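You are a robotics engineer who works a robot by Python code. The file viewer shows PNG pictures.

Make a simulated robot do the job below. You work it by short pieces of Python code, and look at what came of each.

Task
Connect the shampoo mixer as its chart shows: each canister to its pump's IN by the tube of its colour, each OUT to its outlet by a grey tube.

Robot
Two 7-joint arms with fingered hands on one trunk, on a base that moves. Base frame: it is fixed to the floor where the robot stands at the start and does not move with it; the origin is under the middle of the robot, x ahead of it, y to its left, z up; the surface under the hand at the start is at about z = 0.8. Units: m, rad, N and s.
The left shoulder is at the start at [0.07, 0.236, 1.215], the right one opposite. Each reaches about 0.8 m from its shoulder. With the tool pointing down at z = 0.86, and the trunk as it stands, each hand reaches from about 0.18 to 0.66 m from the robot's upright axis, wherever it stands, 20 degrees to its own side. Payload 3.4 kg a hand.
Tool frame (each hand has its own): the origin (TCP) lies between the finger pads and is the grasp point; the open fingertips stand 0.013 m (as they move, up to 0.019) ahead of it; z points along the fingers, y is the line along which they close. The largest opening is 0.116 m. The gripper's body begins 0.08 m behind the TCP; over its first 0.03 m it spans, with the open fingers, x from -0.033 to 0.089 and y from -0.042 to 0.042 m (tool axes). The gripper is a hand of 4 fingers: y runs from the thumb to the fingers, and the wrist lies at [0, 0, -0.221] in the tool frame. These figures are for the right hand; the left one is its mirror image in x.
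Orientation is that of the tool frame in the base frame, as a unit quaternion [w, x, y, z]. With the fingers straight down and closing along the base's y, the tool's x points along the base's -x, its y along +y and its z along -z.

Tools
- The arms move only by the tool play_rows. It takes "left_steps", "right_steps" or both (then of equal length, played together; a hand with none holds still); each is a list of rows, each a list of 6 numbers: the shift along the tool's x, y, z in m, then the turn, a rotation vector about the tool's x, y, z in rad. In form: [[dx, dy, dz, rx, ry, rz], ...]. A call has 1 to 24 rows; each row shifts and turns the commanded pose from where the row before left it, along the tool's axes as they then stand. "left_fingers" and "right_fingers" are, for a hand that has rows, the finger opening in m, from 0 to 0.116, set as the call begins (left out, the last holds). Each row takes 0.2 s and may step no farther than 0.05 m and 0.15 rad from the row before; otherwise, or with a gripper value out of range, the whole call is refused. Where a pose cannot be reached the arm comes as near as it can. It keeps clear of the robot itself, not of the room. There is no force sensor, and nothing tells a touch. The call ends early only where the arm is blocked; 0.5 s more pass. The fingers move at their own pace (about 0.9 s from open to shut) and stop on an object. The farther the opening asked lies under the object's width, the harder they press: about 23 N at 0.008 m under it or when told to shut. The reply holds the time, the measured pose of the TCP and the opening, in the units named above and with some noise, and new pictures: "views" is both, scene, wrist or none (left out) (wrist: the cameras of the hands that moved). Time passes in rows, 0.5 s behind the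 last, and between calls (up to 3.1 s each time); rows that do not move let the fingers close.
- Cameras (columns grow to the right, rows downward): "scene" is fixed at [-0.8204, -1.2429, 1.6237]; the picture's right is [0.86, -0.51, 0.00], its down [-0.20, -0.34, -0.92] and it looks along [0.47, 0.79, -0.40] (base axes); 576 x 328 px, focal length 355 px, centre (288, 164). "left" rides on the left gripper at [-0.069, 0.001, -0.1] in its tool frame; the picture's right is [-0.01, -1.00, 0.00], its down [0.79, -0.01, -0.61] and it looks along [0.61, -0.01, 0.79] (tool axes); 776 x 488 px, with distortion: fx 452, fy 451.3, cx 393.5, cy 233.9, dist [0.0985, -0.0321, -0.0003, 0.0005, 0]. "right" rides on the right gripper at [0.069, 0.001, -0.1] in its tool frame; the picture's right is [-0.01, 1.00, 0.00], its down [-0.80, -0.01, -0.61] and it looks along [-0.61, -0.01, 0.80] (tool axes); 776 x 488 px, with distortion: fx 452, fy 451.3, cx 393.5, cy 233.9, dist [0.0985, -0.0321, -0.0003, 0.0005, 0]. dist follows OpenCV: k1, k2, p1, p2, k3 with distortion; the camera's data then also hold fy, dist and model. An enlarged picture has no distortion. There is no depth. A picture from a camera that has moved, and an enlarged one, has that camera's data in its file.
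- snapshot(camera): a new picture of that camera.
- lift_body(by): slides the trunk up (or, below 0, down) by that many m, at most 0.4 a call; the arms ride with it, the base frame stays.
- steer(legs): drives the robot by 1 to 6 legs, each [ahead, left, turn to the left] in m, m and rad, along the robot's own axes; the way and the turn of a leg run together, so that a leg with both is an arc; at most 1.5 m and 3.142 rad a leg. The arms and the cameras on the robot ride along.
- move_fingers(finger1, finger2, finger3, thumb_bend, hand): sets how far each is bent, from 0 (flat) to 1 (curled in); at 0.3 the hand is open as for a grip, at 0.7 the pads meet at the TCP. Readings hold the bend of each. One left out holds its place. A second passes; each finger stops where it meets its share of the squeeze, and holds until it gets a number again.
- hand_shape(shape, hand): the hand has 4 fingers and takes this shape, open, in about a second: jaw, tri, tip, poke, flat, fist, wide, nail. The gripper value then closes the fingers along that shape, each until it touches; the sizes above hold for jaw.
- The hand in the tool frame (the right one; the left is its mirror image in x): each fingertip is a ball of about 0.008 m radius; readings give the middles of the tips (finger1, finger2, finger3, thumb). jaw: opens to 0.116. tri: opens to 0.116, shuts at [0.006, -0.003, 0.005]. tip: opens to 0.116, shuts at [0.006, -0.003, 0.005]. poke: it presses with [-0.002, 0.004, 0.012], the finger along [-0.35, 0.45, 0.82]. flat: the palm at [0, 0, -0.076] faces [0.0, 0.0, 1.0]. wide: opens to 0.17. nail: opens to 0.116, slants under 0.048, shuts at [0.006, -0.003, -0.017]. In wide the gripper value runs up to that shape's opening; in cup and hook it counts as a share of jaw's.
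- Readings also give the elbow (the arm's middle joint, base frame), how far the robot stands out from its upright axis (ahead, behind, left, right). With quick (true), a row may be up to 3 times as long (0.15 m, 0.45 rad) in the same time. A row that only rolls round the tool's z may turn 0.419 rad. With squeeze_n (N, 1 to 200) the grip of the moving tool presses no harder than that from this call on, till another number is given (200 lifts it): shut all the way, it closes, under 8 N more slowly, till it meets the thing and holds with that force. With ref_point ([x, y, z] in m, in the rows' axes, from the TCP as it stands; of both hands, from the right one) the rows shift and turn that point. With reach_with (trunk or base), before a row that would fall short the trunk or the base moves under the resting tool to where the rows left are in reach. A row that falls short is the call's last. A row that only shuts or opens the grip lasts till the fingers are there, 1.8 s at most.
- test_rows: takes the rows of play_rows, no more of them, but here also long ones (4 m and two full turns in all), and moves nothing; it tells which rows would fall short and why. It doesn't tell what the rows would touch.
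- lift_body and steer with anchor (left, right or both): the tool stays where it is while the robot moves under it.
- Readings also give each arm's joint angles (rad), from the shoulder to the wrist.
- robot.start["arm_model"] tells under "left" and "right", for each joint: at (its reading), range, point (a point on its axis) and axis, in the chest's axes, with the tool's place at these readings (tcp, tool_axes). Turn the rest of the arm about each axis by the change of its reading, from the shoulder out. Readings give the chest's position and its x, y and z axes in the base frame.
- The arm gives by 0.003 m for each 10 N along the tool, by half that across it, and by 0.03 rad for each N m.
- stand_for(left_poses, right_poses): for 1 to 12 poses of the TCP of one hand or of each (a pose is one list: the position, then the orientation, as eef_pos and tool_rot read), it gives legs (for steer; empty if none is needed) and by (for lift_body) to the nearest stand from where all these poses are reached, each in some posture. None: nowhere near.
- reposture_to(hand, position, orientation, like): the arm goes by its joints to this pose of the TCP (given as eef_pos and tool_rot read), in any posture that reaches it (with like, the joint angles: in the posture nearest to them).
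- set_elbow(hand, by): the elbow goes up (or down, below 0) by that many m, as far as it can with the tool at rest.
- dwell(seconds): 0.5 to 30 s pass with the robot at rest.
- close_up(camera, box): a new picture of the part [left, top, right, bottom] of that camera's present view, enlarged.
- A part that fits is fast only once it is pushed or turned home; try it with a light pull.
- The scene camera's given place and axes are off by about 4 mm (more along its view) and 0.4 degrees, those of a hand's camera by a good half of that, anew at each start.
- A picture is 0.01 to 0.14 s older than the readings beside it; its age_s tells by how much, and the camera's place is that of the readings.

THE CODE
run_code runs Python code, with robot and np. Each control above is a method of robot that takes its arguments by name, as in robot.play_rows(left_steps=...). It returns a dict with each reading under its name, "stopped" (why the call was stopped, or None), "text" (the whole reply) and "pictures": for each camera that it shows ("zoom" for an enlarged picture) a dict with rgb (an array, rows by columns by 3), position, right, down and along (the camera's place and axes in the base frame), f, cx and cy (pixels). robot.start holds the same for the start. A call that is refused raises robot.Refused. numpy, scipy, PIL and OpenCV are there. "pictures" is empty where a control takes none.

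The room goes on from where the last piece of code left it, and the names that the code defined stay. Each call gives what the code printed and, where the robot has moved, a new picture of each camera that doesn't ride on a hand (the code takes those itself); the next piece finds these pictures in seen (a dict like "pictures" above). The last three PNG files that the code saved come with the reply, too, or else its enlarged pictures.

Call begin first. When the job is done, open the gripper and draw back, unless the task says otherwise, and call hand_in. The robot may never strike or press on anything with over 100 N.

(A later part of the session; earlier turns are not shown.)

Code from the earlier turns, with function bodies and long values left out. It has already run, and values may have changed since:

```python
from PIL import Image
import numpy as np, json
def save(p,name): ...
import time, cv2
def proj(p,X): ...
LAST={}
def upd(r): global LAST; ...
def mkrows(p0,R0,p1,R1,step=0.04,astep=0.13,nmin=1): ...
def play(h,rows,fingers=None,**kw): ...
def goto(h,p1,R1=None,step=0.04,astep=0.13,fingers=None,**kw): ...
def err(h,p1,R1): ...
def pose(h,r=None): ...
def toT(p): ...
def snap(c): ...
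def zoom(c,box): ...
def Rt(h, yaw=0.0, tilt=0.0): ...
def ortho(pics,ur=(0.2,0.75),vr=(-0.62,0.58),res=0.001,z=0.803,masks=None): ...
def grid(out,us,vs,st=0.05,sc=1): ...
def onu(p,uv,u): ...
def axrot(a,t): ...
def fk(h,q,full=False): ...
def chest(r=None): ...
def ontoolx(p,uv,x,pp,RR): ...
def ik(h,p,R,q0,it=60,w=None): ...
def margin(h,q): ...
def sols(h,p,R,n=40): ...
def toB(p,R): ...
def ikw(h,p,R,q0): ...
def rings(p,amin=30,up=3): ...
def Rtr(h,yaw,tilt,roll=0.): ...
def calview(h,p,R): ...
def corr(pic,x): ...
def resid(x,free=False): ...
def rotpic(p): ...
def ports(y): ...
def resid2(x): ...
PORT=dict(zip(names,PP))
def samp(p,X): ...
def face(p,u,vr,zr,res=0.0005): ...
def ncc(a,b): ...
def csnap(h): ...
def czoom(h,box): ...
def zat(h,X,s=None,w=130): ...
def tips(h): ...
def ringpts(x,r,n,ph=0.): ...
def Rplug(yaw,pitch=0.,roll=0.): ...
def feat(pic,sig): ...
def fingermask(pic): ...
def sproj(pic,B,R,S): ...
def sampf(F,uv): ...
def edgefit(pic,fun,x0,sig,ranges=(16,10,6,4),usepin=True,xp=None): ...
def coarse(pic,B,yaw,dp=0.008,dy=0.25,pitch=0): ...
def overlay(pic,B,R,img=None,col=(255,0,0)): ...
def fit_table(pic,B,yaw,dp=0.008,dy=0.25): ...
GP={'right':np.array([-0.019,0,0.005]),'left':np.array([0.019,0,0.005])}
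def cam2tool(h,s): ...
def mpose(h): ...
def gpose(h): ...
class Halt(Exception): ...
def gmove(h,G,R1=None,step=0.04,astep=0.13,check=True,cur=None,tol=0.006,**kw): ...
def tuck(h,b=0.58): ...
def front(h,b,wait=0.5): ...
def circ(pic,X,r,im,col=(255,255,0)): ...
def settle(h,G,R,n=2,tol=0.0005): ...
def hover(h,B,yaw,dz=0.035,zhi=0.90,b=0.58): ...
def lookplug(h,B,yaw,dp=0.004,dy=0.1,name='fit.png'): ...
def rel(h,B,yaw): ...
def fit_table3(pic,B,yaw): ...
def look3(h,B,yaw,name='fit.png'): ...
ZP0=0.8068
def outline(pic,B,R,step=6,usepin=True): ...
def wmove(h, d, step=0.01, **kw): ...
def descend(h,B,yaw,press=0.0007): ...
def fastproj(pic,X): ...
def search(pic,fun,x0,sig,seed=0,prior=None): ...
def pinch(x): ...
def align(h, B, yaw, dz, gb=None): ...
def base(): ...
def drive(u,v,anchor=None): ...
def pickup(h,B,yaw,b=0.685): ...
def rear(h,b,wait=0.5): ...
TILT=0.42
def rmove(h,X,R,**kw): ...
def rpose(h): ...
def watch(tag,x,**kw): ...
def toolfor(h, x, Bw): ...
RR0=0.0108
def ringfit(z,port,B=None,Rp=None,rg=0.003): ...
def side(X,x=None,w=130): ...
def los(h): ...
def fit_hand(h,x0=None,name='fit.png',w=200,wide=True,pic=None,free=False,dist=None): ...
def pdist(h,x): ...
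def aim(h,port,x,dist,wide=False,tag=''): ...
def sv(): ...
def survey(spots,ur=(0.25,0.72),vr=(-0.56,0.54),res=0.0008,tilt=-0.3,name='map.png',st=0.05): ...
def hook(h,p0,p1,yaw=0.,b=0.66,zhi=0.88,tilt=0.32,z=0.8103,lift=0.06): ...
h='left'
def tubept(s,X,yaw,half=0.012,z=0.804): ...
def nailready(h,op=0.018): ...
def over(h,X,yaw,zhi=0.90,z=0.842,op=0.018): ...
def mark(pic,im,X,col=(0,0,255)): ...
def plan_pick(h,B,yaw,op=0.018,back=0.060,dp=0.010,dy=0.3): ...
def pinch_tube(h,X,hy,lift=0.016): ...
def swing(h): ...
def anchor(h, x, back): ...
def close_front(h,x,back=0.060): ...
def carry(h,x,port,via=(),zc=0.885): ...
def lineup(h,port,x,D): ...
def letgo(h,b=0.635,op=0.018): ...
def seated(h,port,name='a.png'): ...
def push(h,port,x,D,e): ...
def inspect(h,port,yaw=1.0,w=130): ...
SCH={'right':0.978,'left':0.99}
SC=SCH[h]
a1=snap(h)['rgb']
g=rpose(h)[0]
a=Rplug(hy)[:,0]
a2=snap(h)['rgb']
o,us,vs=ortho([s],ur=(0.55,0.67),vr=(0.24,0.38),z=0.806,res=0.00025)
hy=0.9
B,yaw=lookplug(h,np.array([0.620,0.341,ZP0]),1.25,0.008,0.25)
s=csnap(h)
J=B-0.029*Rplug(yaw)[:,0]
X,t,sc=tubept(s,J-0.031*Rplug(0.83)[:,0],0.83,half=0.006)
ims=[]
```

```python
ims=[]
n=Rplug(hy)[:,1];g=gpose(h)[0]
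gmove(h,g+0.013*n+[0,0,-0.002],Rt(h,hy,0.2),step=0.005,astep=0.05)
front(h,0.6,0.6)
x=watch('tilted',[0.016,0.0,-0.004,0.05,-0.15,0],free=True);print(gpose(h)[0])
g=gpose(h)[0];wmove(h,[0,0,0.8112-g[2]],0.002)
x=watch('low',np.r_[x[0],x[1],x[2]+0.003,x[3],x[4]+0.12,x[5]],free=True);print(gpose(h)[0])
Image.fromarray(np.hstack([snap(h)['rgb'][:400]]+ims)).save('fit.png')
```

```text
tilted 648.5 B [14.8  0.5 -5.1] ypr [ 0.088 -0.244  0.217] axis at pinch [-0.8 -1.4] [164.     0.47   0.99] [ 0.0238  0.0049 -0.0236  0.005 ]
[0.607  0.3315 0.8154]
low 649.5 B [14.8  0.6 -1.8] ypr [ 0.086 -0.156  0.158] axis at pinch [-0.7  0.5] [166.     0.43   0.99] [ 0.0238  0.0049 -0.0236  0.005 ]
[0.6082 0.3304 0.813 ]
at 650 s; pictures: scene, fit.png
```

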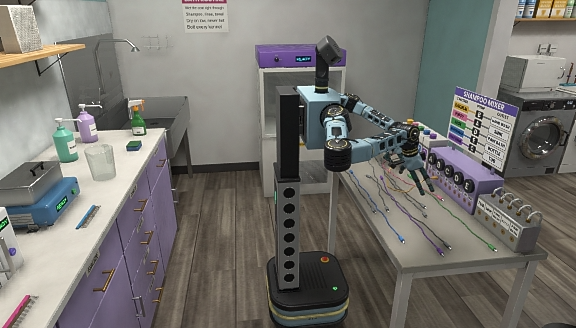

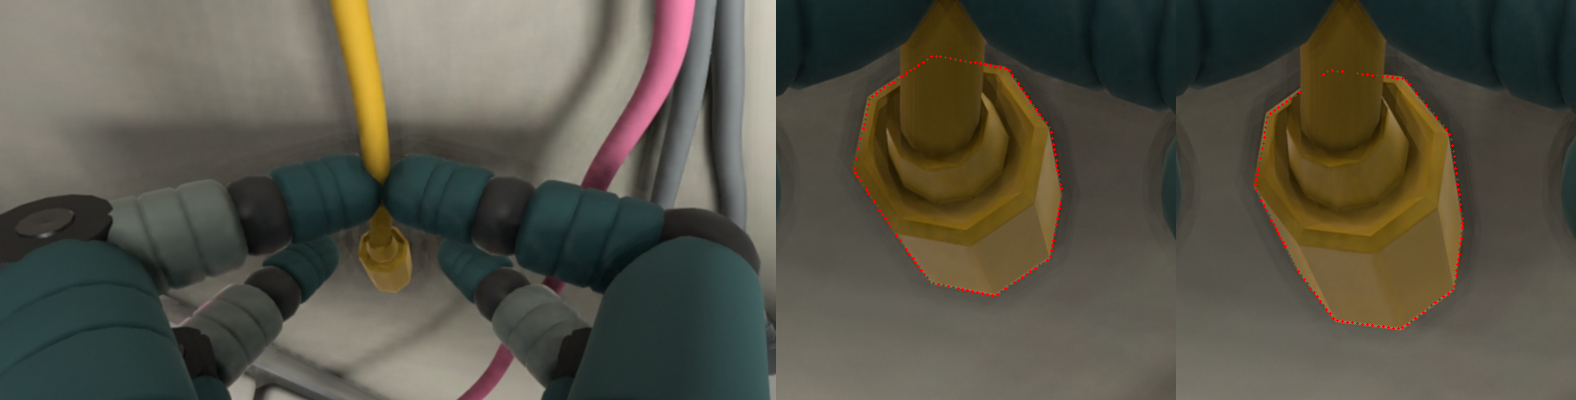

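```python
def shut(h,x):
    if LAST[h+'_bend'][1]<0.58: front(h,0.615,0.5)
    front(h,0.72,1.5)
    x=watch('shut',np.r_[x[0],0,x[2],x[3]/2,x[4],x[5]/2]);print('rear gap',round((tips(h)[0,1]-tips(h)[3,1])*1000,1));return x
ims=[];wmove(h,[0,0,-0.0012]);x=shut(h,x)
wmove(h,[0,0,0.02],0.007);x1=watch('lift',x);D=(pdist(h,x)+pdist(h,x1))/2;x=x1
port=PORT['yellow'];carry(h,x,port,[([0.62,0.40,0.895],0.5)],zc=0.895)
x,e=lineup(h,port,x,D)
Image.fromarray(np.hstack([snap(h)['rgb'][:400],ims[1],ims[-1][:400]])).save('fit.png')
```

```text
shut 652.6 B [16.2 -0.1 -1.3] ypr [ 0.028 -0.104  0.11 ] axis at pinch [-0.6  0.4] [141.     0.5    0.97] [ 0.013   0.0053 -0.0116  0.0052]
rear gap 14.9
lift 653.7 B [16.7 -0.2 -2.3] ypr [ 0.029 -0.134  0.121] axis at pinch [-0.7 -0.1] [143.     0.46   0.96] [ 0.013   0.0053 -0.0116  0.0052]
far tip-hole [-14.7  -0.4  -0.6] axis [-0.006 -0.038] ring [-0.4 -0. ] [75.   10.7   0.01] | inhand [16.4 -0.3 -2.6] [ 0.023 -0.172  0.06 ] [130.     0.53   0.93]
mid tip-hole [-10.7   0.5   0.1] axis [0.003 0.002] ring [0.3 1. ] [68.   10.81  0.01] | inhand [16.3 -0.4 -2.6] [ 0.02  -0.172  0.062] [130.     0.56   0.97]
near tip-hole [-2.9 -0.3  0.2] axis [ 0.004 -0.002] ring [ 0.8 -0. ] [60.   10.76  0.01] | inhand [16.3 -0.3 -2.6] [ 0.023 -0.173  0.047] [135.     0.57   0.92]
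at 663 s; pictures: scene, fit.png
```

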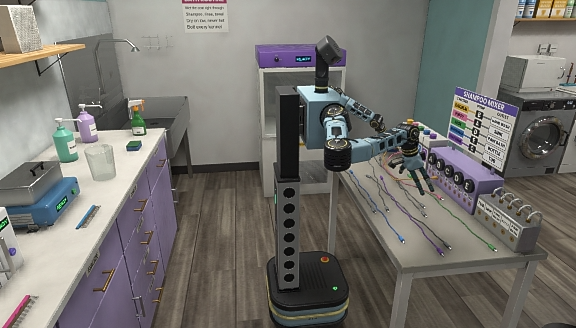

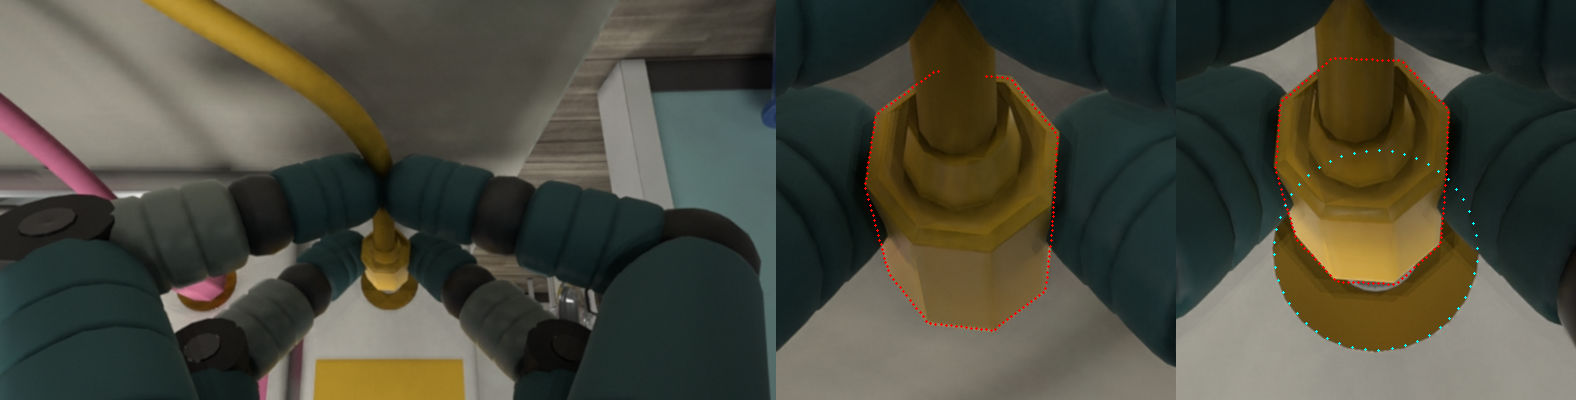

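```python
ims=[];x,ok=push(h,port,x,D,e);print(ok)
if ok:
    letgo(h);wmove(h,[-0.02,0,0.02],0.02);z=seated(h,port)
    P=survey([('left',[0.42,0.38,1.04]),('left',[0.42,0.14,1.04]),('right',[0.42,-0.10,1.04]),('right',[0.42,-0.36,1.04])],tilt=0.0,ur=(0.37,0.72))
    save(z,'a.png')
else: Image.fromarray(np.hstack(ims)).save('fit.png')
```

```text
in 4 tip-hole [ 1.8 -0.   0.4] axis [-0.001  0.01 ] ring [-0.2 -0.3] [55.   10.82  0.02] | inhand [16.4 -0.4 -2.4] [ 0.02  -0.161  0.057] [127.     0.5    0.94]
in 9 tip-hole [7.2 0.  0.3] axis [0.007 0.021] ring [-0.5 -0.2] [52.   10.79  0.01] | inhand [16.4 -0.4 -2.2] [ 0.025 -0.148  0.057] [113.     0.48   0.99]
in 15 tip-hole [10.8 -0.1  0.1] axis [0.009 0.   ] ring [-0.7 -0.3] [47.   10.79  0.02] | inhand [16.3 -0.4 -2.7] [ 0.027 -0.169  0.071] [110.     0.11   0.99]
in 19 tip-hole [15.3 -0.1 -0.1] axis [-0.003 -0.008] ring [ 0.3 -0.6] [43.   10.8   0.01] | inhand [16.3 -0.7 -2.9] [ 0.016 -0.178  0.071] [119.     0.44   0.95]
in 22 tip-hole [15.5 -0.  -0. ] axis [-0.001  0.014] ring [ 0.3 -1. ] [44.   10.79  0.  ] | inhand [16.3 -0.7 -2.5] [ 0.016 -0.156  0.066] [125.     0.43   0.98]
pull tip-hole [13.9 -0.   0.2] axis [0.006 0.004] ring [-0.3 -1.2] [45.   10.79  0.04] | inhand [16.4 -0.2 -2.5] [ 0.024 -0.168  0.067] [110.     0.46   0.98]
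home tip-hole [15.5 -0.1  0. ] axis [-0.002  0.012] ring [-0.6 -0.8] [44.  10.8  0. ] | inhand [16.3 -0.9 -2.6] [ 0.017 -0.157  0.067] [126.     0.25   0.98]
True
open 5 [-0.0195  0.0099 -0.0165  0.0185  0.0237 -0.0169  0.0184 -0.0244 -0.0161 -0.0189 -0.0064 -0.015 ]
at 691 s; pictures: scene, map.png, a.png
```

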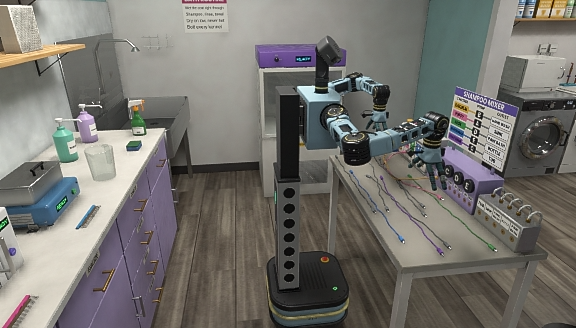

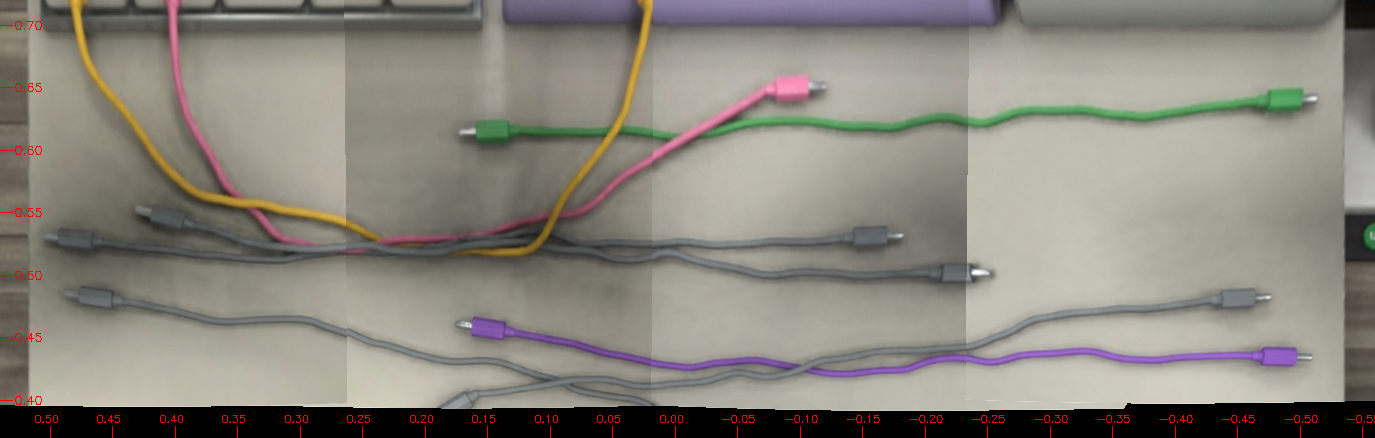

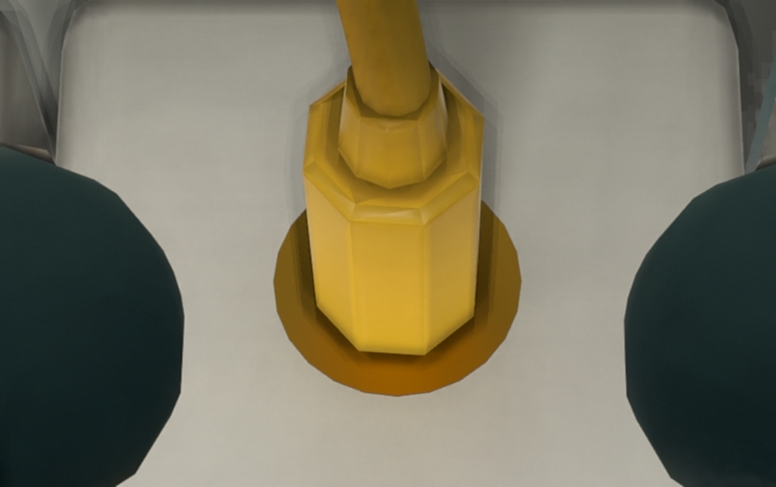

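```python
def letgo(h,b=0.645,op=0.024):
    front(h,b,0.5)
    for i in range(5):
        play(h,[[0]*6]*6,fingers=op+0.005*i);T=tips(h)
        if T[0,1]-T[3,1]>0.028 and T[1:3,2].max()<-0.012: break
    else: raise Halt('rear not open')
    print('open',i,T[:,1:].ravel())
    play(h,[[0,0,-0.01,0,0,0]]*4)
def use(hh):
    global h,SC
    h=hh;SC=SCH[hh]
def grasp(h,X,hy,lift=0.016):
    pinch_tube(h,X,hy,lift)
    if tips(h)[0,1]-tips(h)[3,1]<0.0125: print('maybe no tube in the rear pinch')
    swing(h)
    c=[]
    for x0 in ([0.016,0,-0.002,0,-0.1,0],[0.013,0,-0.011,0,-0.38,0]):
        x,q,im,z=fit_hand(h,x0,name=None,free=True,pic=c[0][3] if c else None);c.append((x,q,im,z))
    x,q,im,z=max(c,key=lambda t:t[1][0]*t[1][2]/(1+t[1][1]));ims.append(im[40:440,190:590])
    print('hang',np.round(x[:3]*1000,1),np.round(x[3:],3),'axis at pinch',np.round(pinch(x)[1:]*1000,1),np.round(q,2));return x
def level(h,x,hy,tilt=0.2):
    # for a plug that swivels: rest its nose on the table and bring the fingertips to its axis
    n=Rplug(hy)[:,1];g=gpose(h)[0]
    gmove(h,np.r_[(g+np.clip(x[3],-0.5,0.5)*0.032*n)[:2],0.8160],Rt(h,hy,tilt),step=0.005,astep=0.05)
    front(h,0.6,0.6)
    x=watch('tilted',[0.015,0.0,-0.004,0.0,-0.2,x[5]],free=True)
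    for i in range(4):
        off=pinch(x)[2];g=gpose(h)[0]
        if off>-0.0012 and x[4]>-0.15 or off>0.0012: break
        if g[2]>0.8118: wmove(h,[0,0,max(0.8108-g[2],-0.003)],0.002)
        else:
            tilt-=0.08;gmove(h,np.r_[g[:2],0.8112],Rt(h,hy,tilt),astep=0.04)
        x=watch('low %.4f %.2f'%(gpose(h)[0][2],tilt),np.r_[x[0],x[1],x[2]+0.002,x[3],x[4]+0.06,x[5]],free=True)
    return x
use('left');gmove('right',[0.42,-0.33,1.0],Rt('right',0,0.3))
gmove(h,[0.52,0.12,0.98],Rt(h,0.8,0.3))
B,yaw,X,hy=plan_pick(h,[0.615,0.157],1.57)
```

```text
Traceback (most recent call last):
  File "code56", line 23, in plan_pick
    B=np.array([B[0],B[1],ZP0]);over(h,B-back*Rplug(yaw)[:,0],yaw,op=op)
                                ~~~~^^^^^^^^^^^^^^^^^^^^^^^^^^^^^^^^^^^^
  File "code56", line 18, in over
    if np.linalg.norm((g-X)[:2])>0.03: rmove(h,[X[0],X[1],zhi],R)
                                       ~~~~~^^^^^^^^^^^^^^^^^^^^^
  File "code40", line 4, in rmove
    def rmove(h,X,R,**kw): return gmove(h,np.array(X)+R@(GP[h]-RP[h]),R,**kw)
                                  ~~~~~^^^^^^^^^^^^^^^^^^^^^^^^^^^^^^^^^^^^^^
  File "code21", line 27, in gmove
    if not t.startswith('every row is in reach'): raise Halt(t)
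                                                  ^^^^^^^^^^^^^
Halt: left hand would fall short: row 6 (row 6: the arm would meet the robot's body; short by 0.015 m and 0.087 rad; the last pose is in reach with the trunk moved by -0.1 m; with reach_with the robot looks for a place from which the rows are in reach)
left fingertips at the last pose, as now bent (base frame): [[0.621, -0.158, 0.9], [0.635, -0.127, 0.916], [0.604, -0.113, 0.915], [0.59, -0.145, 0.901]]
at 698 s; pictures: scene
```

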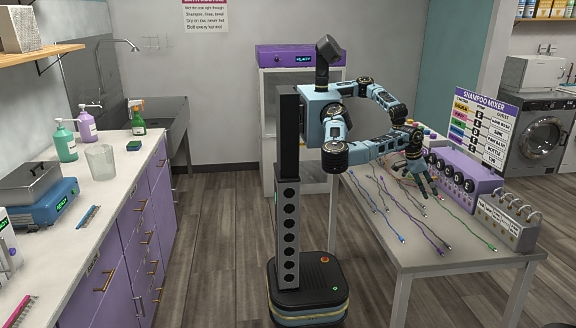

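```python
def standcost(h,b,G,R):
    w=np.array(G)-R@GP[h]-0.221*R[:,2];sg=1 if h=='left' else -1
    d=w-np.array([b[0]+0.07,b[1]+sg*0.236,1.21]);out=d[1]*sg;L=np.linalg.norm(d)
    return max(0,-0.10-out)*3+max(0,out-0.25)*2+max(0,L-0.51)*6+max(0,0.34-L)*4+max(0,0.22-d[0])*3
def stand(h,poses,go=True):
    b0=base();best=None
    for u in np.arange(-0.14,0.101,0.02):
        for v in np.arange(-0.40,0.401,0.02):
            if u>-0.02 and not -0.19<v<0.15: continue
            c=sum(standcost(h,(u,v),G,R) for G,R in poses)+0.05*np.hypot(u-b0[0],v-b0[1])
            if best is None or c<best[0]: best=(c,u,v)
    c0=sum(standcost(h,b0,G,R) for G,R in poses);print('stand',np.round(best,3),'now',round(c0,3))
    if go and c0>best[0]+0.02: print(drive(best[1],best[2]))
def pickpose(h,B,yaw): return np.array([B[0],B[1],0.81])-0.016*Rplug(yaw)[:,0],Rt(h,yaw,TILT)
def portpose(h,n): return PORT[n]+[-0.016,0,0],Rt(h,0,0.53)
stand(h,[pickpose(h,[0.615,0.157],1.57),portpose(h,'green')])
B,yaw,X,hy=plan_pick(h,[0.615,0.157],1.57);print(LAST['left_joint angles'])
```

```text
stand [ 0.011  0.1   -0.12 ] now 1.245
[ 0.1005 -0.1217  0.0003]
plug [0.6127 0.1593 0.8068] 1.611 [139.     0.45   1.  ] tube offset -0.0002 0.753 hand yaw 1.615
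[1.48, 0.483, -2.021, 1.344, 1.335, -1.4, 0.955]
at 703 s; pictures: scene, fit.png
```

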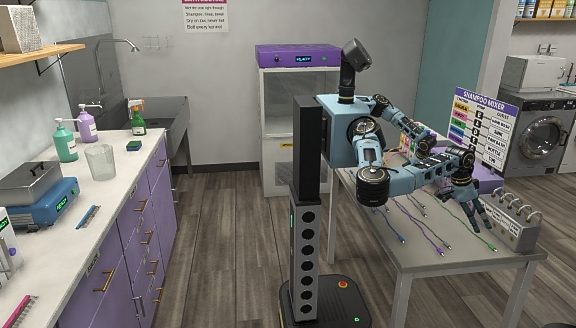

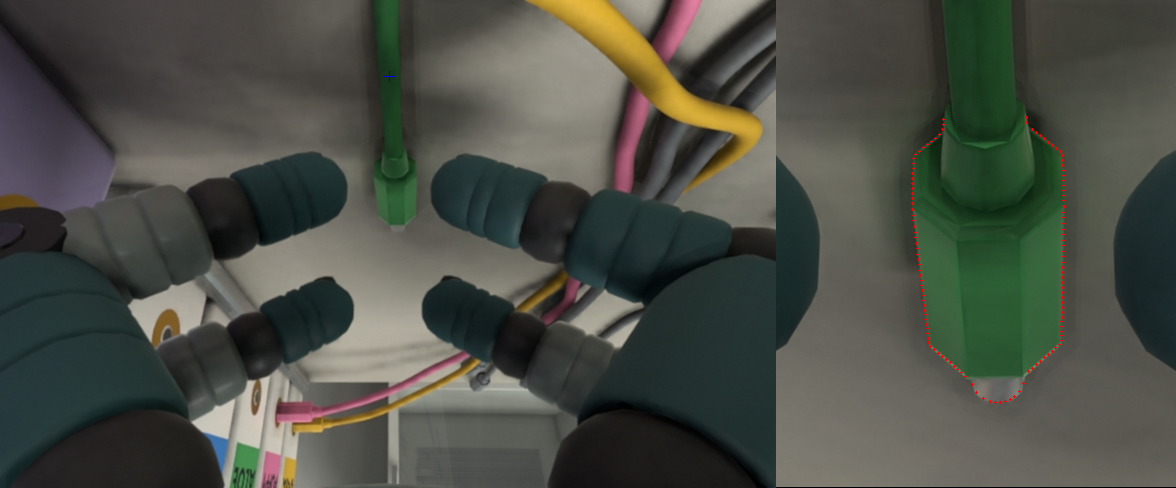

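```python
def grasp(h,X,hy,lift=0.016,shift=None):
    pinch_tube(h,X,hy,lift)
    if tips(h)[0,1]-tips(h)[3,1]<0.0125: print('maybe no tube in the rear pinch')
    if shift is not None: wmove(h,shift,0.008)
    swing(h)
    c=[]
    for x0 in ([0.016,0,-0.002,0,-0.1,0],[0.013,0,-0.011,0,-0.38,0]):
        x,q,im,z=fit_hand(h,x0,name=None,free=True,pic=c[0][3] if c else None);c.append((x,q,im,z))
    x,q,im,z=max(c,key=lambda t:t[1][0]*t[1][2]/(1+t[1][1]));ims.append(im[40:440,190:590])
    print('hang',np.round(x[:3]*1000,1),np.round(x[3:],3),'axis at pinch',np.round(pinch(x)[1:]*1000,1),np.round(q,2));return x
def show(*a): Image.fromarray(np.hstack([np.pad(i[:400],((0,400-min(400,i.shape[0])),(0,0),(0,0))) for i in a])).save('fit.png')
ims=[];x=grasp(h,X,hy,shift=[-0.016,0.02,0]);show(snap(h)['rgb'],*ims)
```

```text
down [ 0.5 -0.3  4.6] [ 0.0171 -0.0171 -0.0168 -0.018 ]
rear gap 13.2 front gap 11.1 [0.6151 0.0996 0.8223]
front [ 0.0189  0.0438  0.0048  0.0188 -0.045   0.0051]
hang [ 17.1 -12.8  -1.3] [-0.211 -0.092  0.039] axis at pinch [-9.1  0.3] [151.     0.05   0.99]
at 713 s; pictures: scene, fit.png
```

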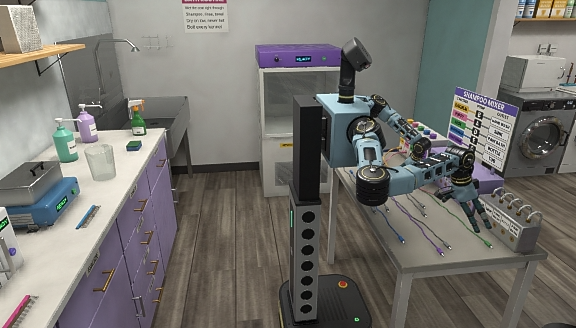

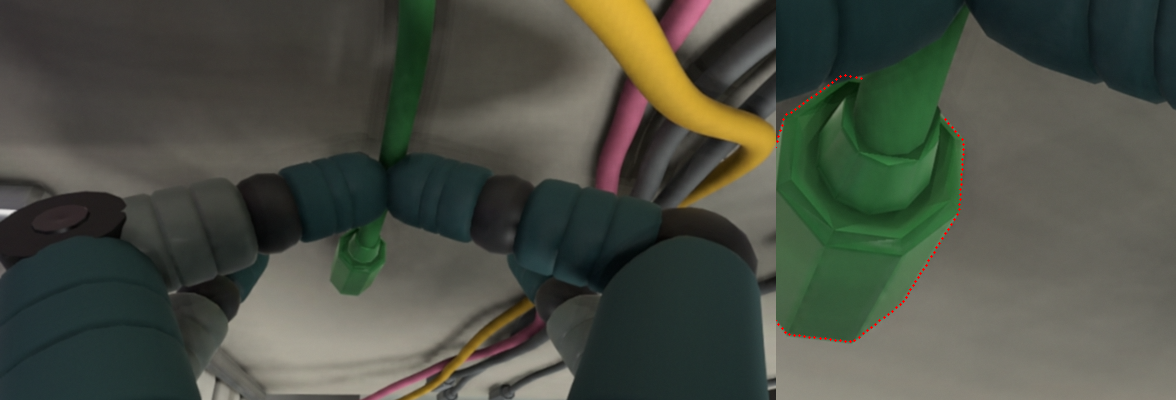

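```python
ims=[];x=shut(h,np.r_[x[:3],0,x[4:]]);D=pdist(h,x)
port=PORT['green'];carry(h,x,port,[([0.60,0.24,0.86],1.2),([0.62,0.31,0.87],0.5)],zc=0.85)
x,e=lineup(h,port,x,D);show(snap(h)['rgb'],ims[0],ims[-1])
```

```text
shut 717.2 B [18.8 -0.3 -0.8] ypr [ 0.046 -0.076  0.066] axis at pinch [-1.1  0.6] [132.     0.09   1.  ] [ 0.0142  0.0061 -0.0115  0.0042]
rear gap 13.2
far tip-hole [-15.7  -0.8  -0.5] axis [-0.008  0.006] ring [1.4 0.4] [87.   10.7   0.01] | inhand [18.8 -0.6 -0.7] [ 0.034 -0.071  0.067] [109.    0.5   1. ]
mid tip-hole [-10.5   0.2   0.7] axis [0.002 0.003] ring [-0.2 -0.4] [83.   10.77  0.02] | inhand [18.8 -0.6 -0.6] [ 0.035 -0.068  0.066] [119.    0.5   1. ]
near tip-hole [-4.5 -0.2 -0.2] axis [0.006 0.003] ring [ 0.6 -1.4] [77.   10.81  0.01] | inhand [18.8 -0.6 -0.6] [ 0.036 -0.067  0.075] [117.     0.49   1.  ]
at 729 s; pictures: scene, fit.png
```

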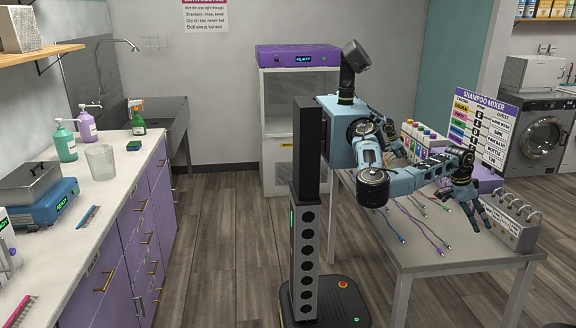

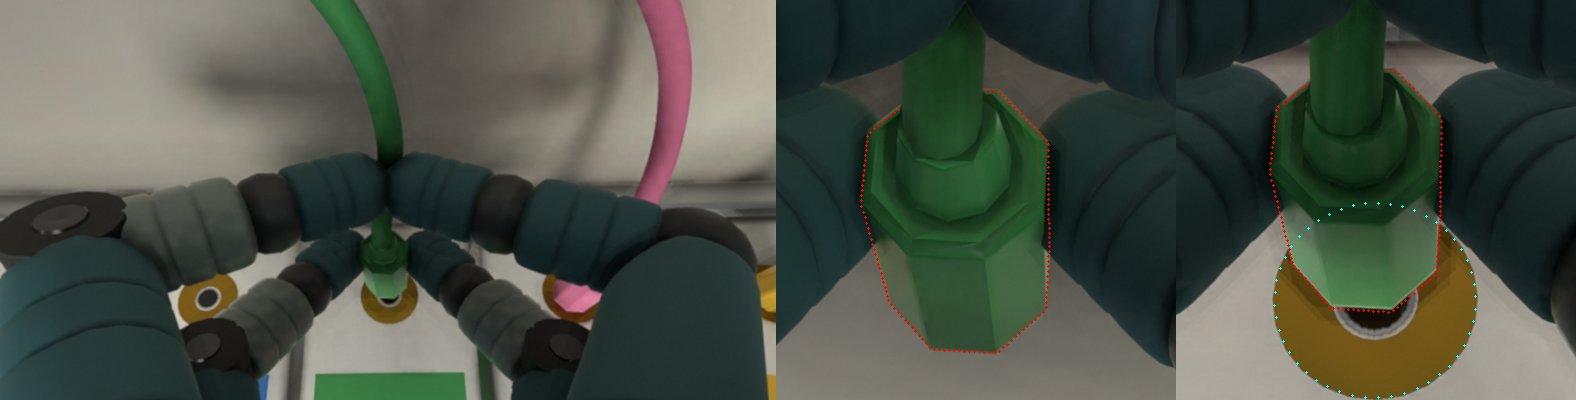

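```python
def aim(h,port,x,dist,wide=False,tag=''):
    s=csnap(h);p,R=cam2tool(h,s);G=p+R@GP[h];Fr=R@Rt(h,0,TILT).T
    z=zat(h,G+Fr@np.array([0.016,0,0.001]),s,w=220)
    x,q,im,_=fit_hand(h,x,name=None,wide=wide,pic=z,dist=dist);B=G+Fr@x[:3];Rp=Fr@Rplug(*x[3:6]);a=Rp[:,0]
    c,qq=ringfit(z,port,B,Rp)
    if c is None: c=np.array(port,float);print('no ring')
    th=np.linspace(0,2*np.pi,50)
    for q_ in proj(z,c+RR0*np.stack([0*th,np.cos(th),np.sin(th)],1)): cv2.circle(im,(int(round(q_[0])),int(round(q_[1]))),1,(0,255,255),-1)
    tip=B+0.0137*a;f=lambda v,n=1:' '.join(('%.'+str(n)+'f')%t for t in v)
    print(tag,'| tip',f((tip-c)*1000),'| ring',f((c-port)[1:]*1000),'n',qq[0],'| B',f(x[:3]*1000),f(x[3:],2),'| fit',q[0],f(q[1:],2))
    ims.append(im[:,190:590]);return x,c,tip,a,(G,R)
def finish(h,port,x,D,e):
    x,ok=push(h,port,x,D,e);print('in:',ok)
    if not ok: show(*ims[-4:]);raise Halt('not in')
    letgo(h);wmove(h,[-0.02,0,0.02],0.02);return seated(h,port)['rgb'][43:443,190:590]
def look(spots,ur=(0.36,0.72),vr=(-0.56,0.54),extra=None,res=0.0008):
    b=base();P=survey([(hh,[b[0]+0.33 if b[0]>0.05 else 0.39,v,1.04]) for hh,v in spots],tilt=0.0,ur=ur,vr=vr,res=res)
    if extra is not None: Image.fromarray(extra).save('a.png')
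    return P
ims=[];z=finish(h,port,x,D,e)
P=look([('left',0.3),('left',0.06),('right',-0.2),('right',-0.42)],extra=z)
```

```text
in 4 | tip 4.6 0.0 0.2 | ring 1.6 0.4 n 69 | B 18.8 -0.9 -0.4 0.03 -0.05 0.10 | fit 114 0.54 0.98
in 9 | tip 8.1 0.1 0.3 | ring -0.2 -0.3 n 62 | B 18.8 -0.8 -0.4 0.03 -0.05 0.07 | fit 97 0.47 1.00
in 15 | tip 10.6 0.0 0.3 | ring -0.0 0.1 n 56 | B 18.7 -1.1 -0.7 0.03 -0.05 0.07 | fit 111 0.47 0.99
in 19 | tip 15.6 -0.1 0.0 | ring -0.6 0.9 n 52 | B 18.7 -1.3 -0.5 0.03 -0.04 0.07 | fit 109 0.48 0.99
in 22 | tip 17.2 -0.8 -1.2 | ring 0.7 -0.3 n 51 | B 18.8 -1.8 -0.9 -0.01 -0.09 0.06 | fit 128 0.52 0.92
pull | tip 14.9 -0.0 0.0 | ring -0.3 -0.2 n 53 | B 18.8 -1.1 -0.6 0.03 -0.06 0.07 | fit 122 0.46 0.97
home | tip 16.0 -0.2 -0.0 | ring -0.4 -0.1 n 51 | B 18.6 -2.0 -0.8 0.03 -0.04 0.06 | fit 127 0.45 0.95
in: True
open 0 [ 0.0203 -0.0168  0.0202 -0.0167 -0.0202 -0.0173 -0.0198 -0.0172]
Traceback (most recent call last):
  File "code75", line 22, in <module>
    P=look([('left',0.3),('left',0.06),('right',-0.2),('right',-0.42)],extra=z)
  File "code75", line 18, in look
    b=base();P=survey([(hh,[b[0]+0.33 if b[0]>0.05 else 0.39,v,1.04]) for hh,v in spots],tilt=0.0,ur=ur,vr=vr,res=res)
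               ~~~~~~^^^^^^^^^^^^^^^^^^^^^^^^^^^^^^^^^^^^^^^^^^^^^^^^^^^^^^^^^^^^^^^^^^^^^^^^^^^^^^^^^^^^^^^^^^^^^^^^^
  File "code51", line 9, in survey
    gmove(h,G,Rt(h,0,tilt));P.append(csnap(h))
    ~~~~~^^^^^^^^^^^^^^^^^^
  File "code21", line 27, in gmove
    if not t.startswith('every row is in reach'): raise Halt(t)
                                                  ^^^^^^^^^^^^^
Halt: right hand would fall short: row 4 (row 4: joint 4 at its end (1 is at the shoulder); short by 0.02 m and 0.017 rad; another posture of the arm reaches the last pose; with reach_with the robot looks for a place from which the rows are in reach)
right fingertips at the last pose, as now bent (base frame): [[0.318, -0.251, 1.059], [0.353, -0.265, 1.059], [0.279, -0.438, 1.058], [0.245, -0.422, 1.057]]
at 747 s; pictures: scene, 1505_zoom.png, 1509_zoom.png, 1518_zoom.png
```

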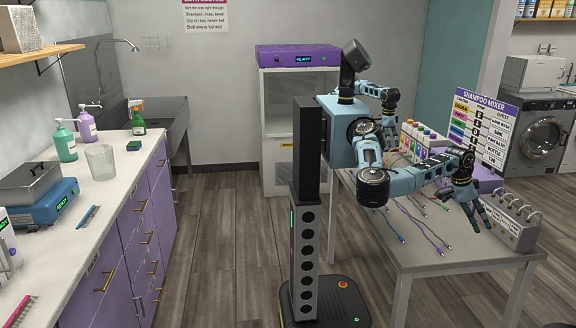

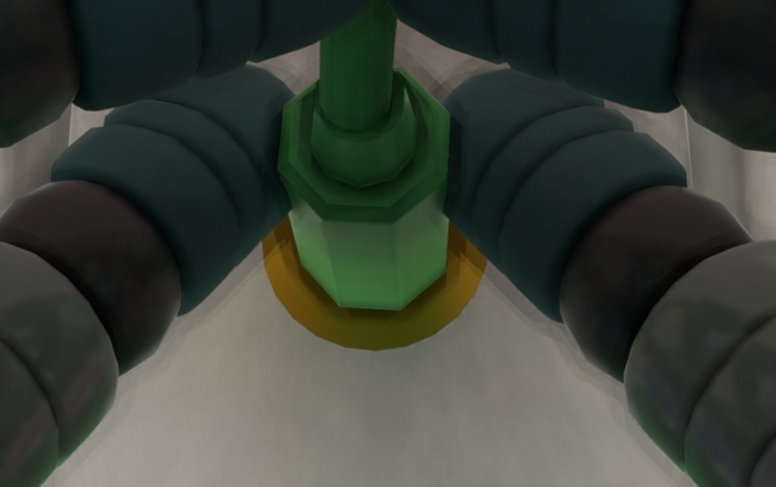

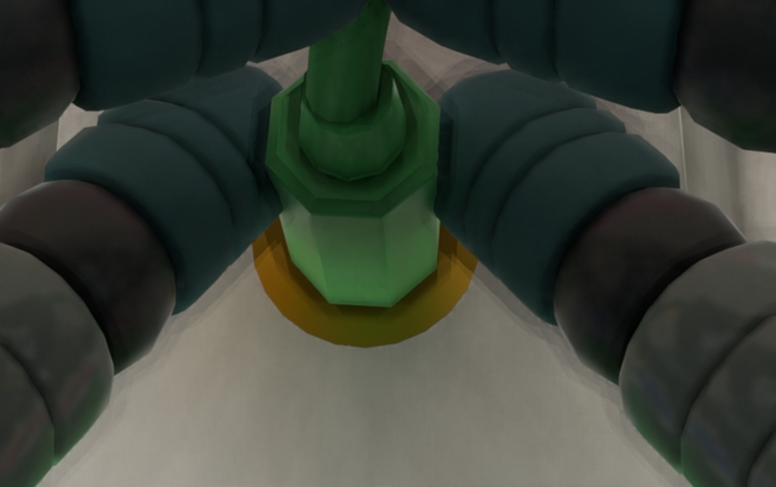

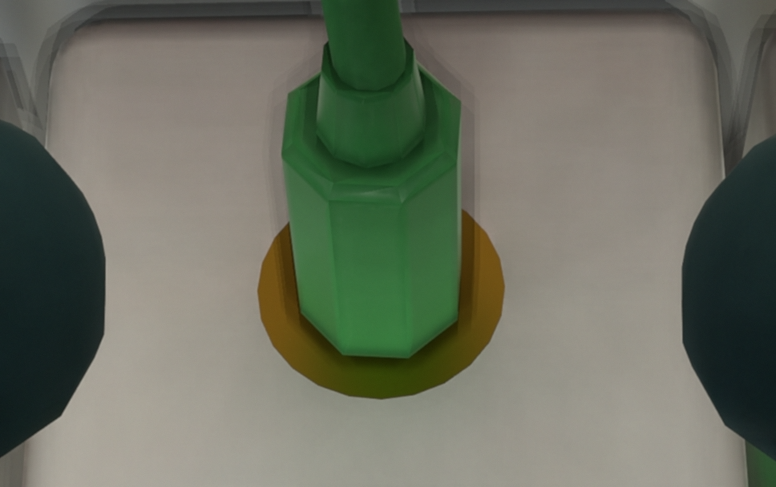

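```python
def home(hh,tilt=0.2):
    b=base();g,Rg=gpose(hh);sg=1 if hh=='left' else -1
    if g[2]<0.96: gmove(hh,[min(g[0],0.60),g[1],0.98],Rg)
    gmove(hh,[b[0]+0.40,b[1]+sg*0.27,1.03],Rt(hh,0,tilt))
def look(ur=(0.34,0.72),vr=(-0.56,0.54),extra=None,res=0.0008,bu=0.0,bv=0.0,spots=(('left',0.13),('left',0.37),('right',-0.12),('right',-0.37))):
    for hh in ('left','right'): home(hh)
    b=base()
    if np.hypot(b[0]-bu,b[1]-bv)>0.02: drive(bu,bv)
    if extra is not None: Image.fromarray(extra).save('a.png')
    return survey([(hh,[bu+0.38,v,1.06]) for hh,v in spots],tilt=-0.03,ur=ur,vr=vr,res=res)
P=look()
```

```text
at 759 s; pictures: scene, map.png
```

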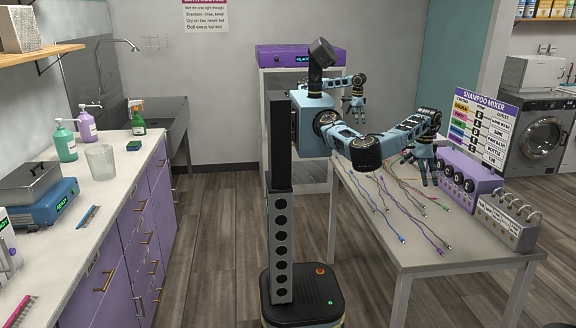

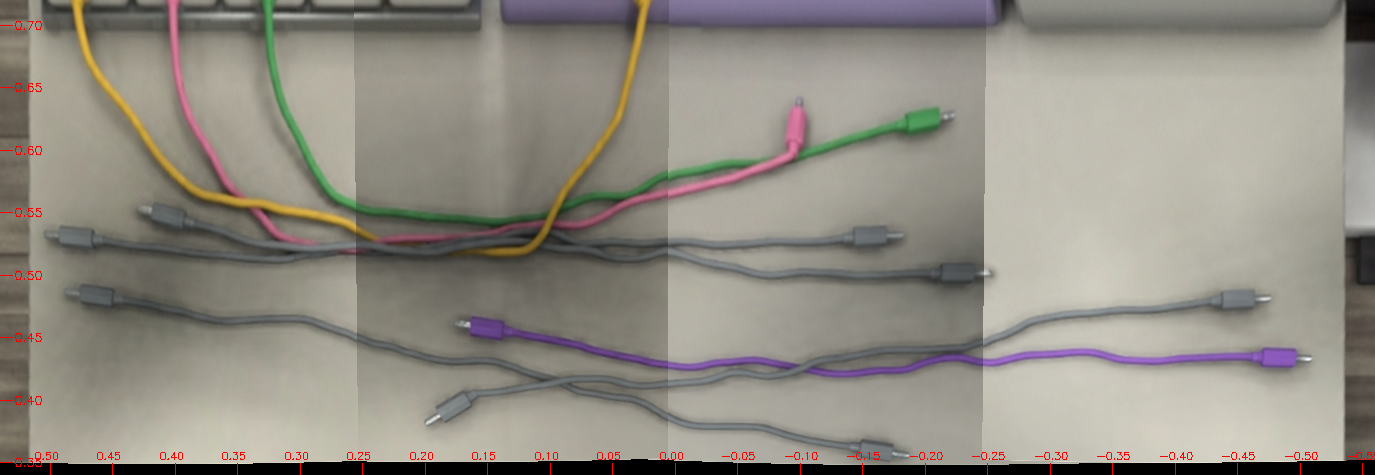

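```python
use('right');B0=[0.626,-0.212];y0=-1.42
for hh in ('left','right'): home(hh)
stand(h,[pickpose(h,B0,y0),portpose(h,'Din')])
gmove(h,[0.55,-0.15,0.98],Rt(h,-0.7,0.3))
B,yaw,X,hy=plan_pick(h,B0,y0);print(LAST['right_joint angles'],X)
```

```text
stand [0.005 0.08  0.06 ] now 0.819
[ 0.0821  0.0613 -0.0007]
plug [ 0.6252 -0.212   0.8068] -1.374 [140.     0.47   0.99] tube offset -0.0 0.743 hand yaw -1.374
[1.391, 0.469, -1.869, 1.274, 1.197, -1.449, 0.777] [ 0.6134 -0.1531  0.804 ]
at 774 s; pictures: scene, fit.png
```

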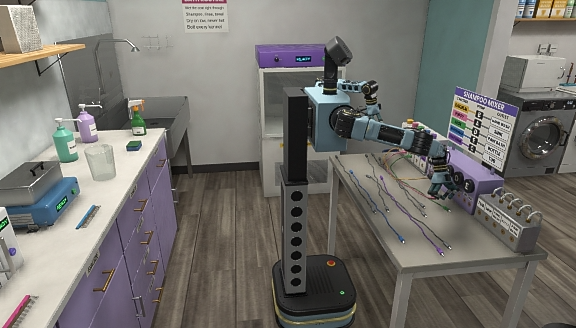

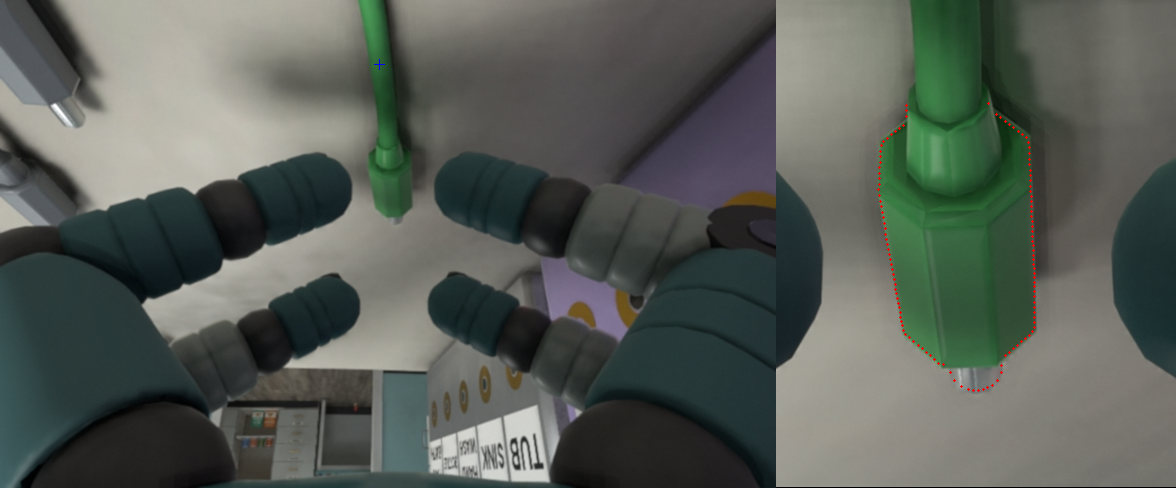

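```python
s=csnap(h);pp,RR=mpose(h)
print(ontoolx(s,(750,232),0.028,pp,RR),ontoolx(s,(628,352),-0.010,pp,RR),ontoolx(s,(775,300),0.019,pp,RR))
def over(h,X,yaw,zhi=0.90,z=0.842,op=0.018):
    R=Rt(h,yaw,TILT);g,Rg=rpose(h)
    if g[2]<0.87 and (LAST[h+'_shape']!='nail' or np.linalg.norm((g-X)[:2])>0.03): wmove(h,[min(0,0.585-g[0]),0,zhi-g[2]],0.03)
    nailready(h,op)
    if np.linalg.norm((g-X)[:2])>0.03:
        rmove(h,[min(X[0],0.585),X[1],zhi],R)
        if X[0]>0.585: rmove(h,[0.585,X[1],z+0.005],R)
    rmove(h,[X[0],X[1],z],R);upd(robot.dwell(seconds=0.5))
ims=[];x=grasp(h,X,hy,shift=[-0.022,0.008,0]);show(snap(h)['rgb'],*ims)
```

```text
[ 0.028   0.0536 -0.0456] [-0.01    0.0502 -0.0384] [ 0.019  0.058 -0.051]
down [-1.5  3.3  6. ] [ 0.0178 -0.0176 -0.0167 -0.0184]
rear gap 14.6 front gap 10.3 [ 0.6131 -0.1513  0.8217]
front [-0.0196  0.0439  0.0036 -0.0189 -0.0439  0.004 ]
hang [ 15.8 -10.7  -4. ] [-0.19  -0.121  0.401] axis at pinch [-7.6 -2. ] [135.     0.03   1.  ]
at 784 s; pictures: scene, fit.png
```

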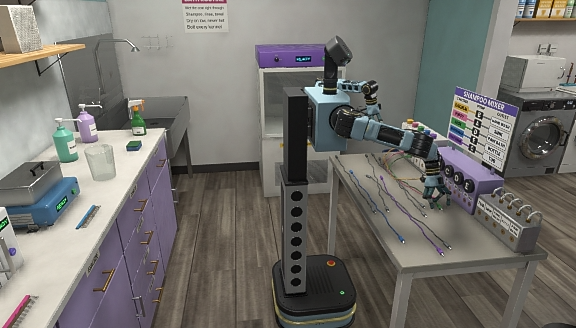

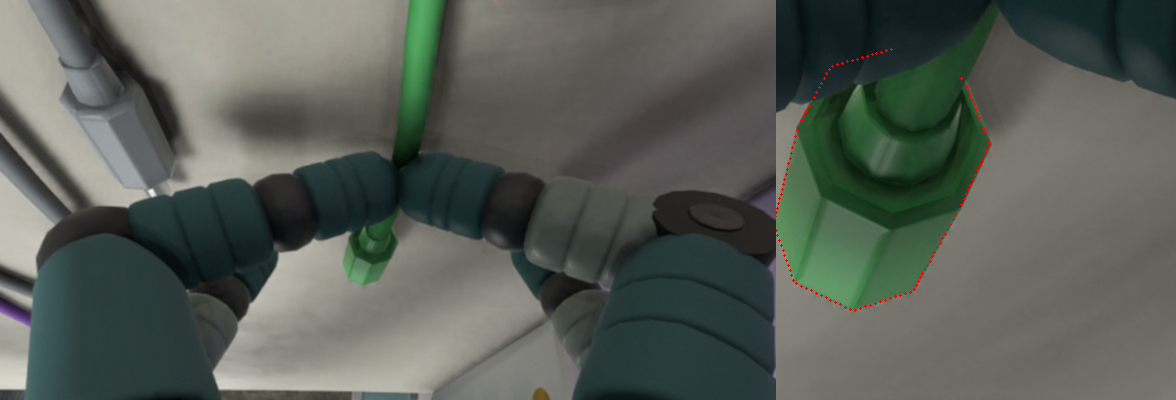

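```python
ims=[];front(h,0.6,0.6)
g=gpose(h)[0];gmove(h,np.r_[g[:2],0.8125],Rt(h,hy,0.28),step=0.003,astep=0.04)
x=watch('low',x,free=True);print(gpose(h)[0]);show(snap(h)['rgb'],*ims)
```

```text
low 786.2 B [ 16.8 -10.2  -4.2] ypr [-0.176 -0.102  0.516] axis at pinch [-7.2 -2.5] [134.     0.44   0.96] [ 0.0231  0.0052 -0.023   0.0049]
[ 0.5999 -0.1871  0.8129]
at 786 s; pictures: scene, fit.png
```

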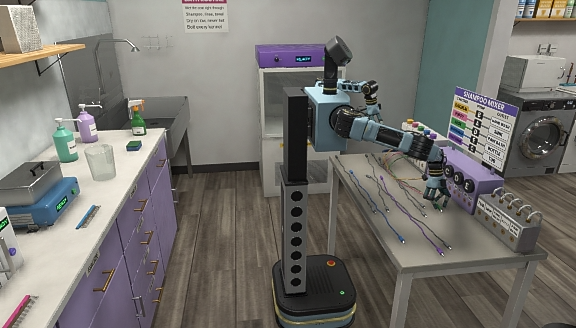

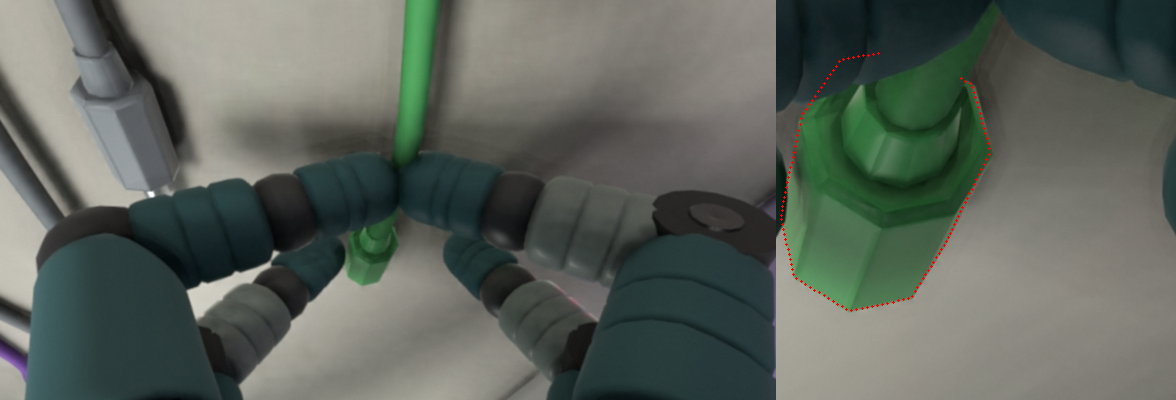

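```python
ims=[];wmove(h,[0,0,-0.0022],0.002);x=watch('low',x,free=True);print(gpose(h)[0])
x[5]-=np.pi/4;x=shut(h,np.r_[x[:3],0,x[4],x[5]*1.5]);wmove(h,[0,0,0.02],0.007);x1=watch('lift',x);show(*ims)
```

```text
low 786.9 B [ 16.  -10.2  -2.1] ypr [-0.178 -0.074  0.443] axis at pinch [-7.3 -0.9] [137.     0.07   0.99] [ 0.0231  0.0052 -0.023   0.0049]
[ 0.5989 -0.1858  0.8121]
shut 789.6 B [17.  -0.4 -2.2] ypr [ 0.044 -0.058 -0.829] axis at pinch [-1.1 -1.2] [101.     0.04   0.97] [ 0.0116  0.0054 -0.0139  0.0058]
rear gap 14.6
lift 791.0 B [17.  -0.3 -2.7] ypr [ 0.045 -0.079 -0.822] axis at pinch [-1.1 -1.4] [102.     0.04   1.  ] [ 0.0116  0.0054 -0.0139  0.0058]
at 791 s; pictures: scene, fit.png
```

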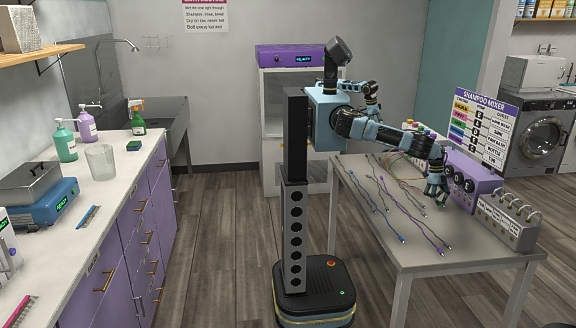

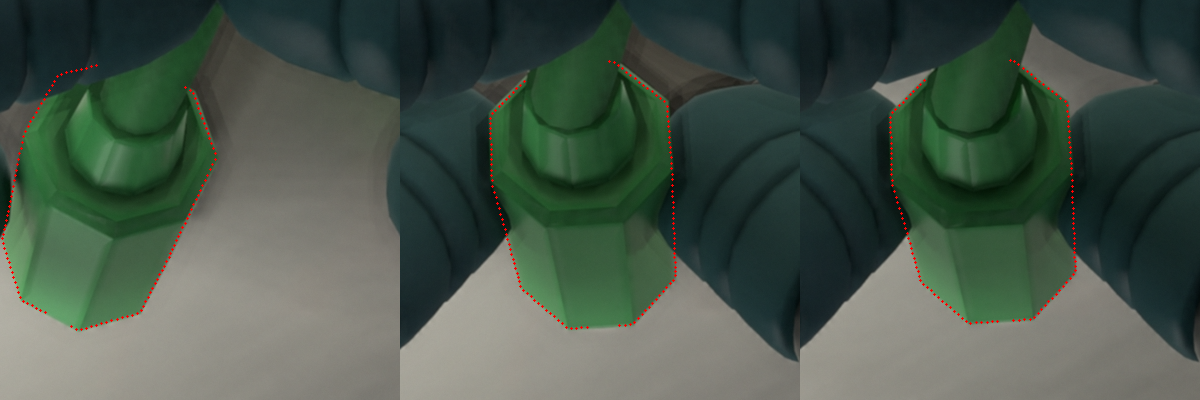

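```python
def wrap(x): x=x.copy();x[5]=(x[5]+np.pi/8)%(np.pi/4)-np.pi/8;return x
D=(pdist(h,x)+pdist(h,x1))/2;x=wrap(x1);ims=[]
port=PORT['Din'];carry(h,x,port,[([0.605,-0.15,0.875],-0.6)],zc=0.86)
x,e=lineup(h,port,x,D);show(snap(h)['rgb'],ims[0],ims[-1])
```

```text
far | tip -19.1 0.6 -2.1 | ring 0.6 -0.2 n 92 | B 16.9 -0.3 -2.8 0.05 -0.08 0.02 | fit 104 0.46 0.95
mid | tip -7.7 -0.7 -0.5 | ring -0.2 -0.3 n 69 | B 16.9 -0.3 -2.7 0.05 -0.08 0.02 | fit 105 0.54 0.93
near | tip -5.4 0.2 0.5 | ring 0.3 0.9 n 69 | B 16.9 -0.4 -2.6 0.04 -0.08 0.03 | fit 105 0.57 0.94
at 801 s; pictures: scene, fit.png
```

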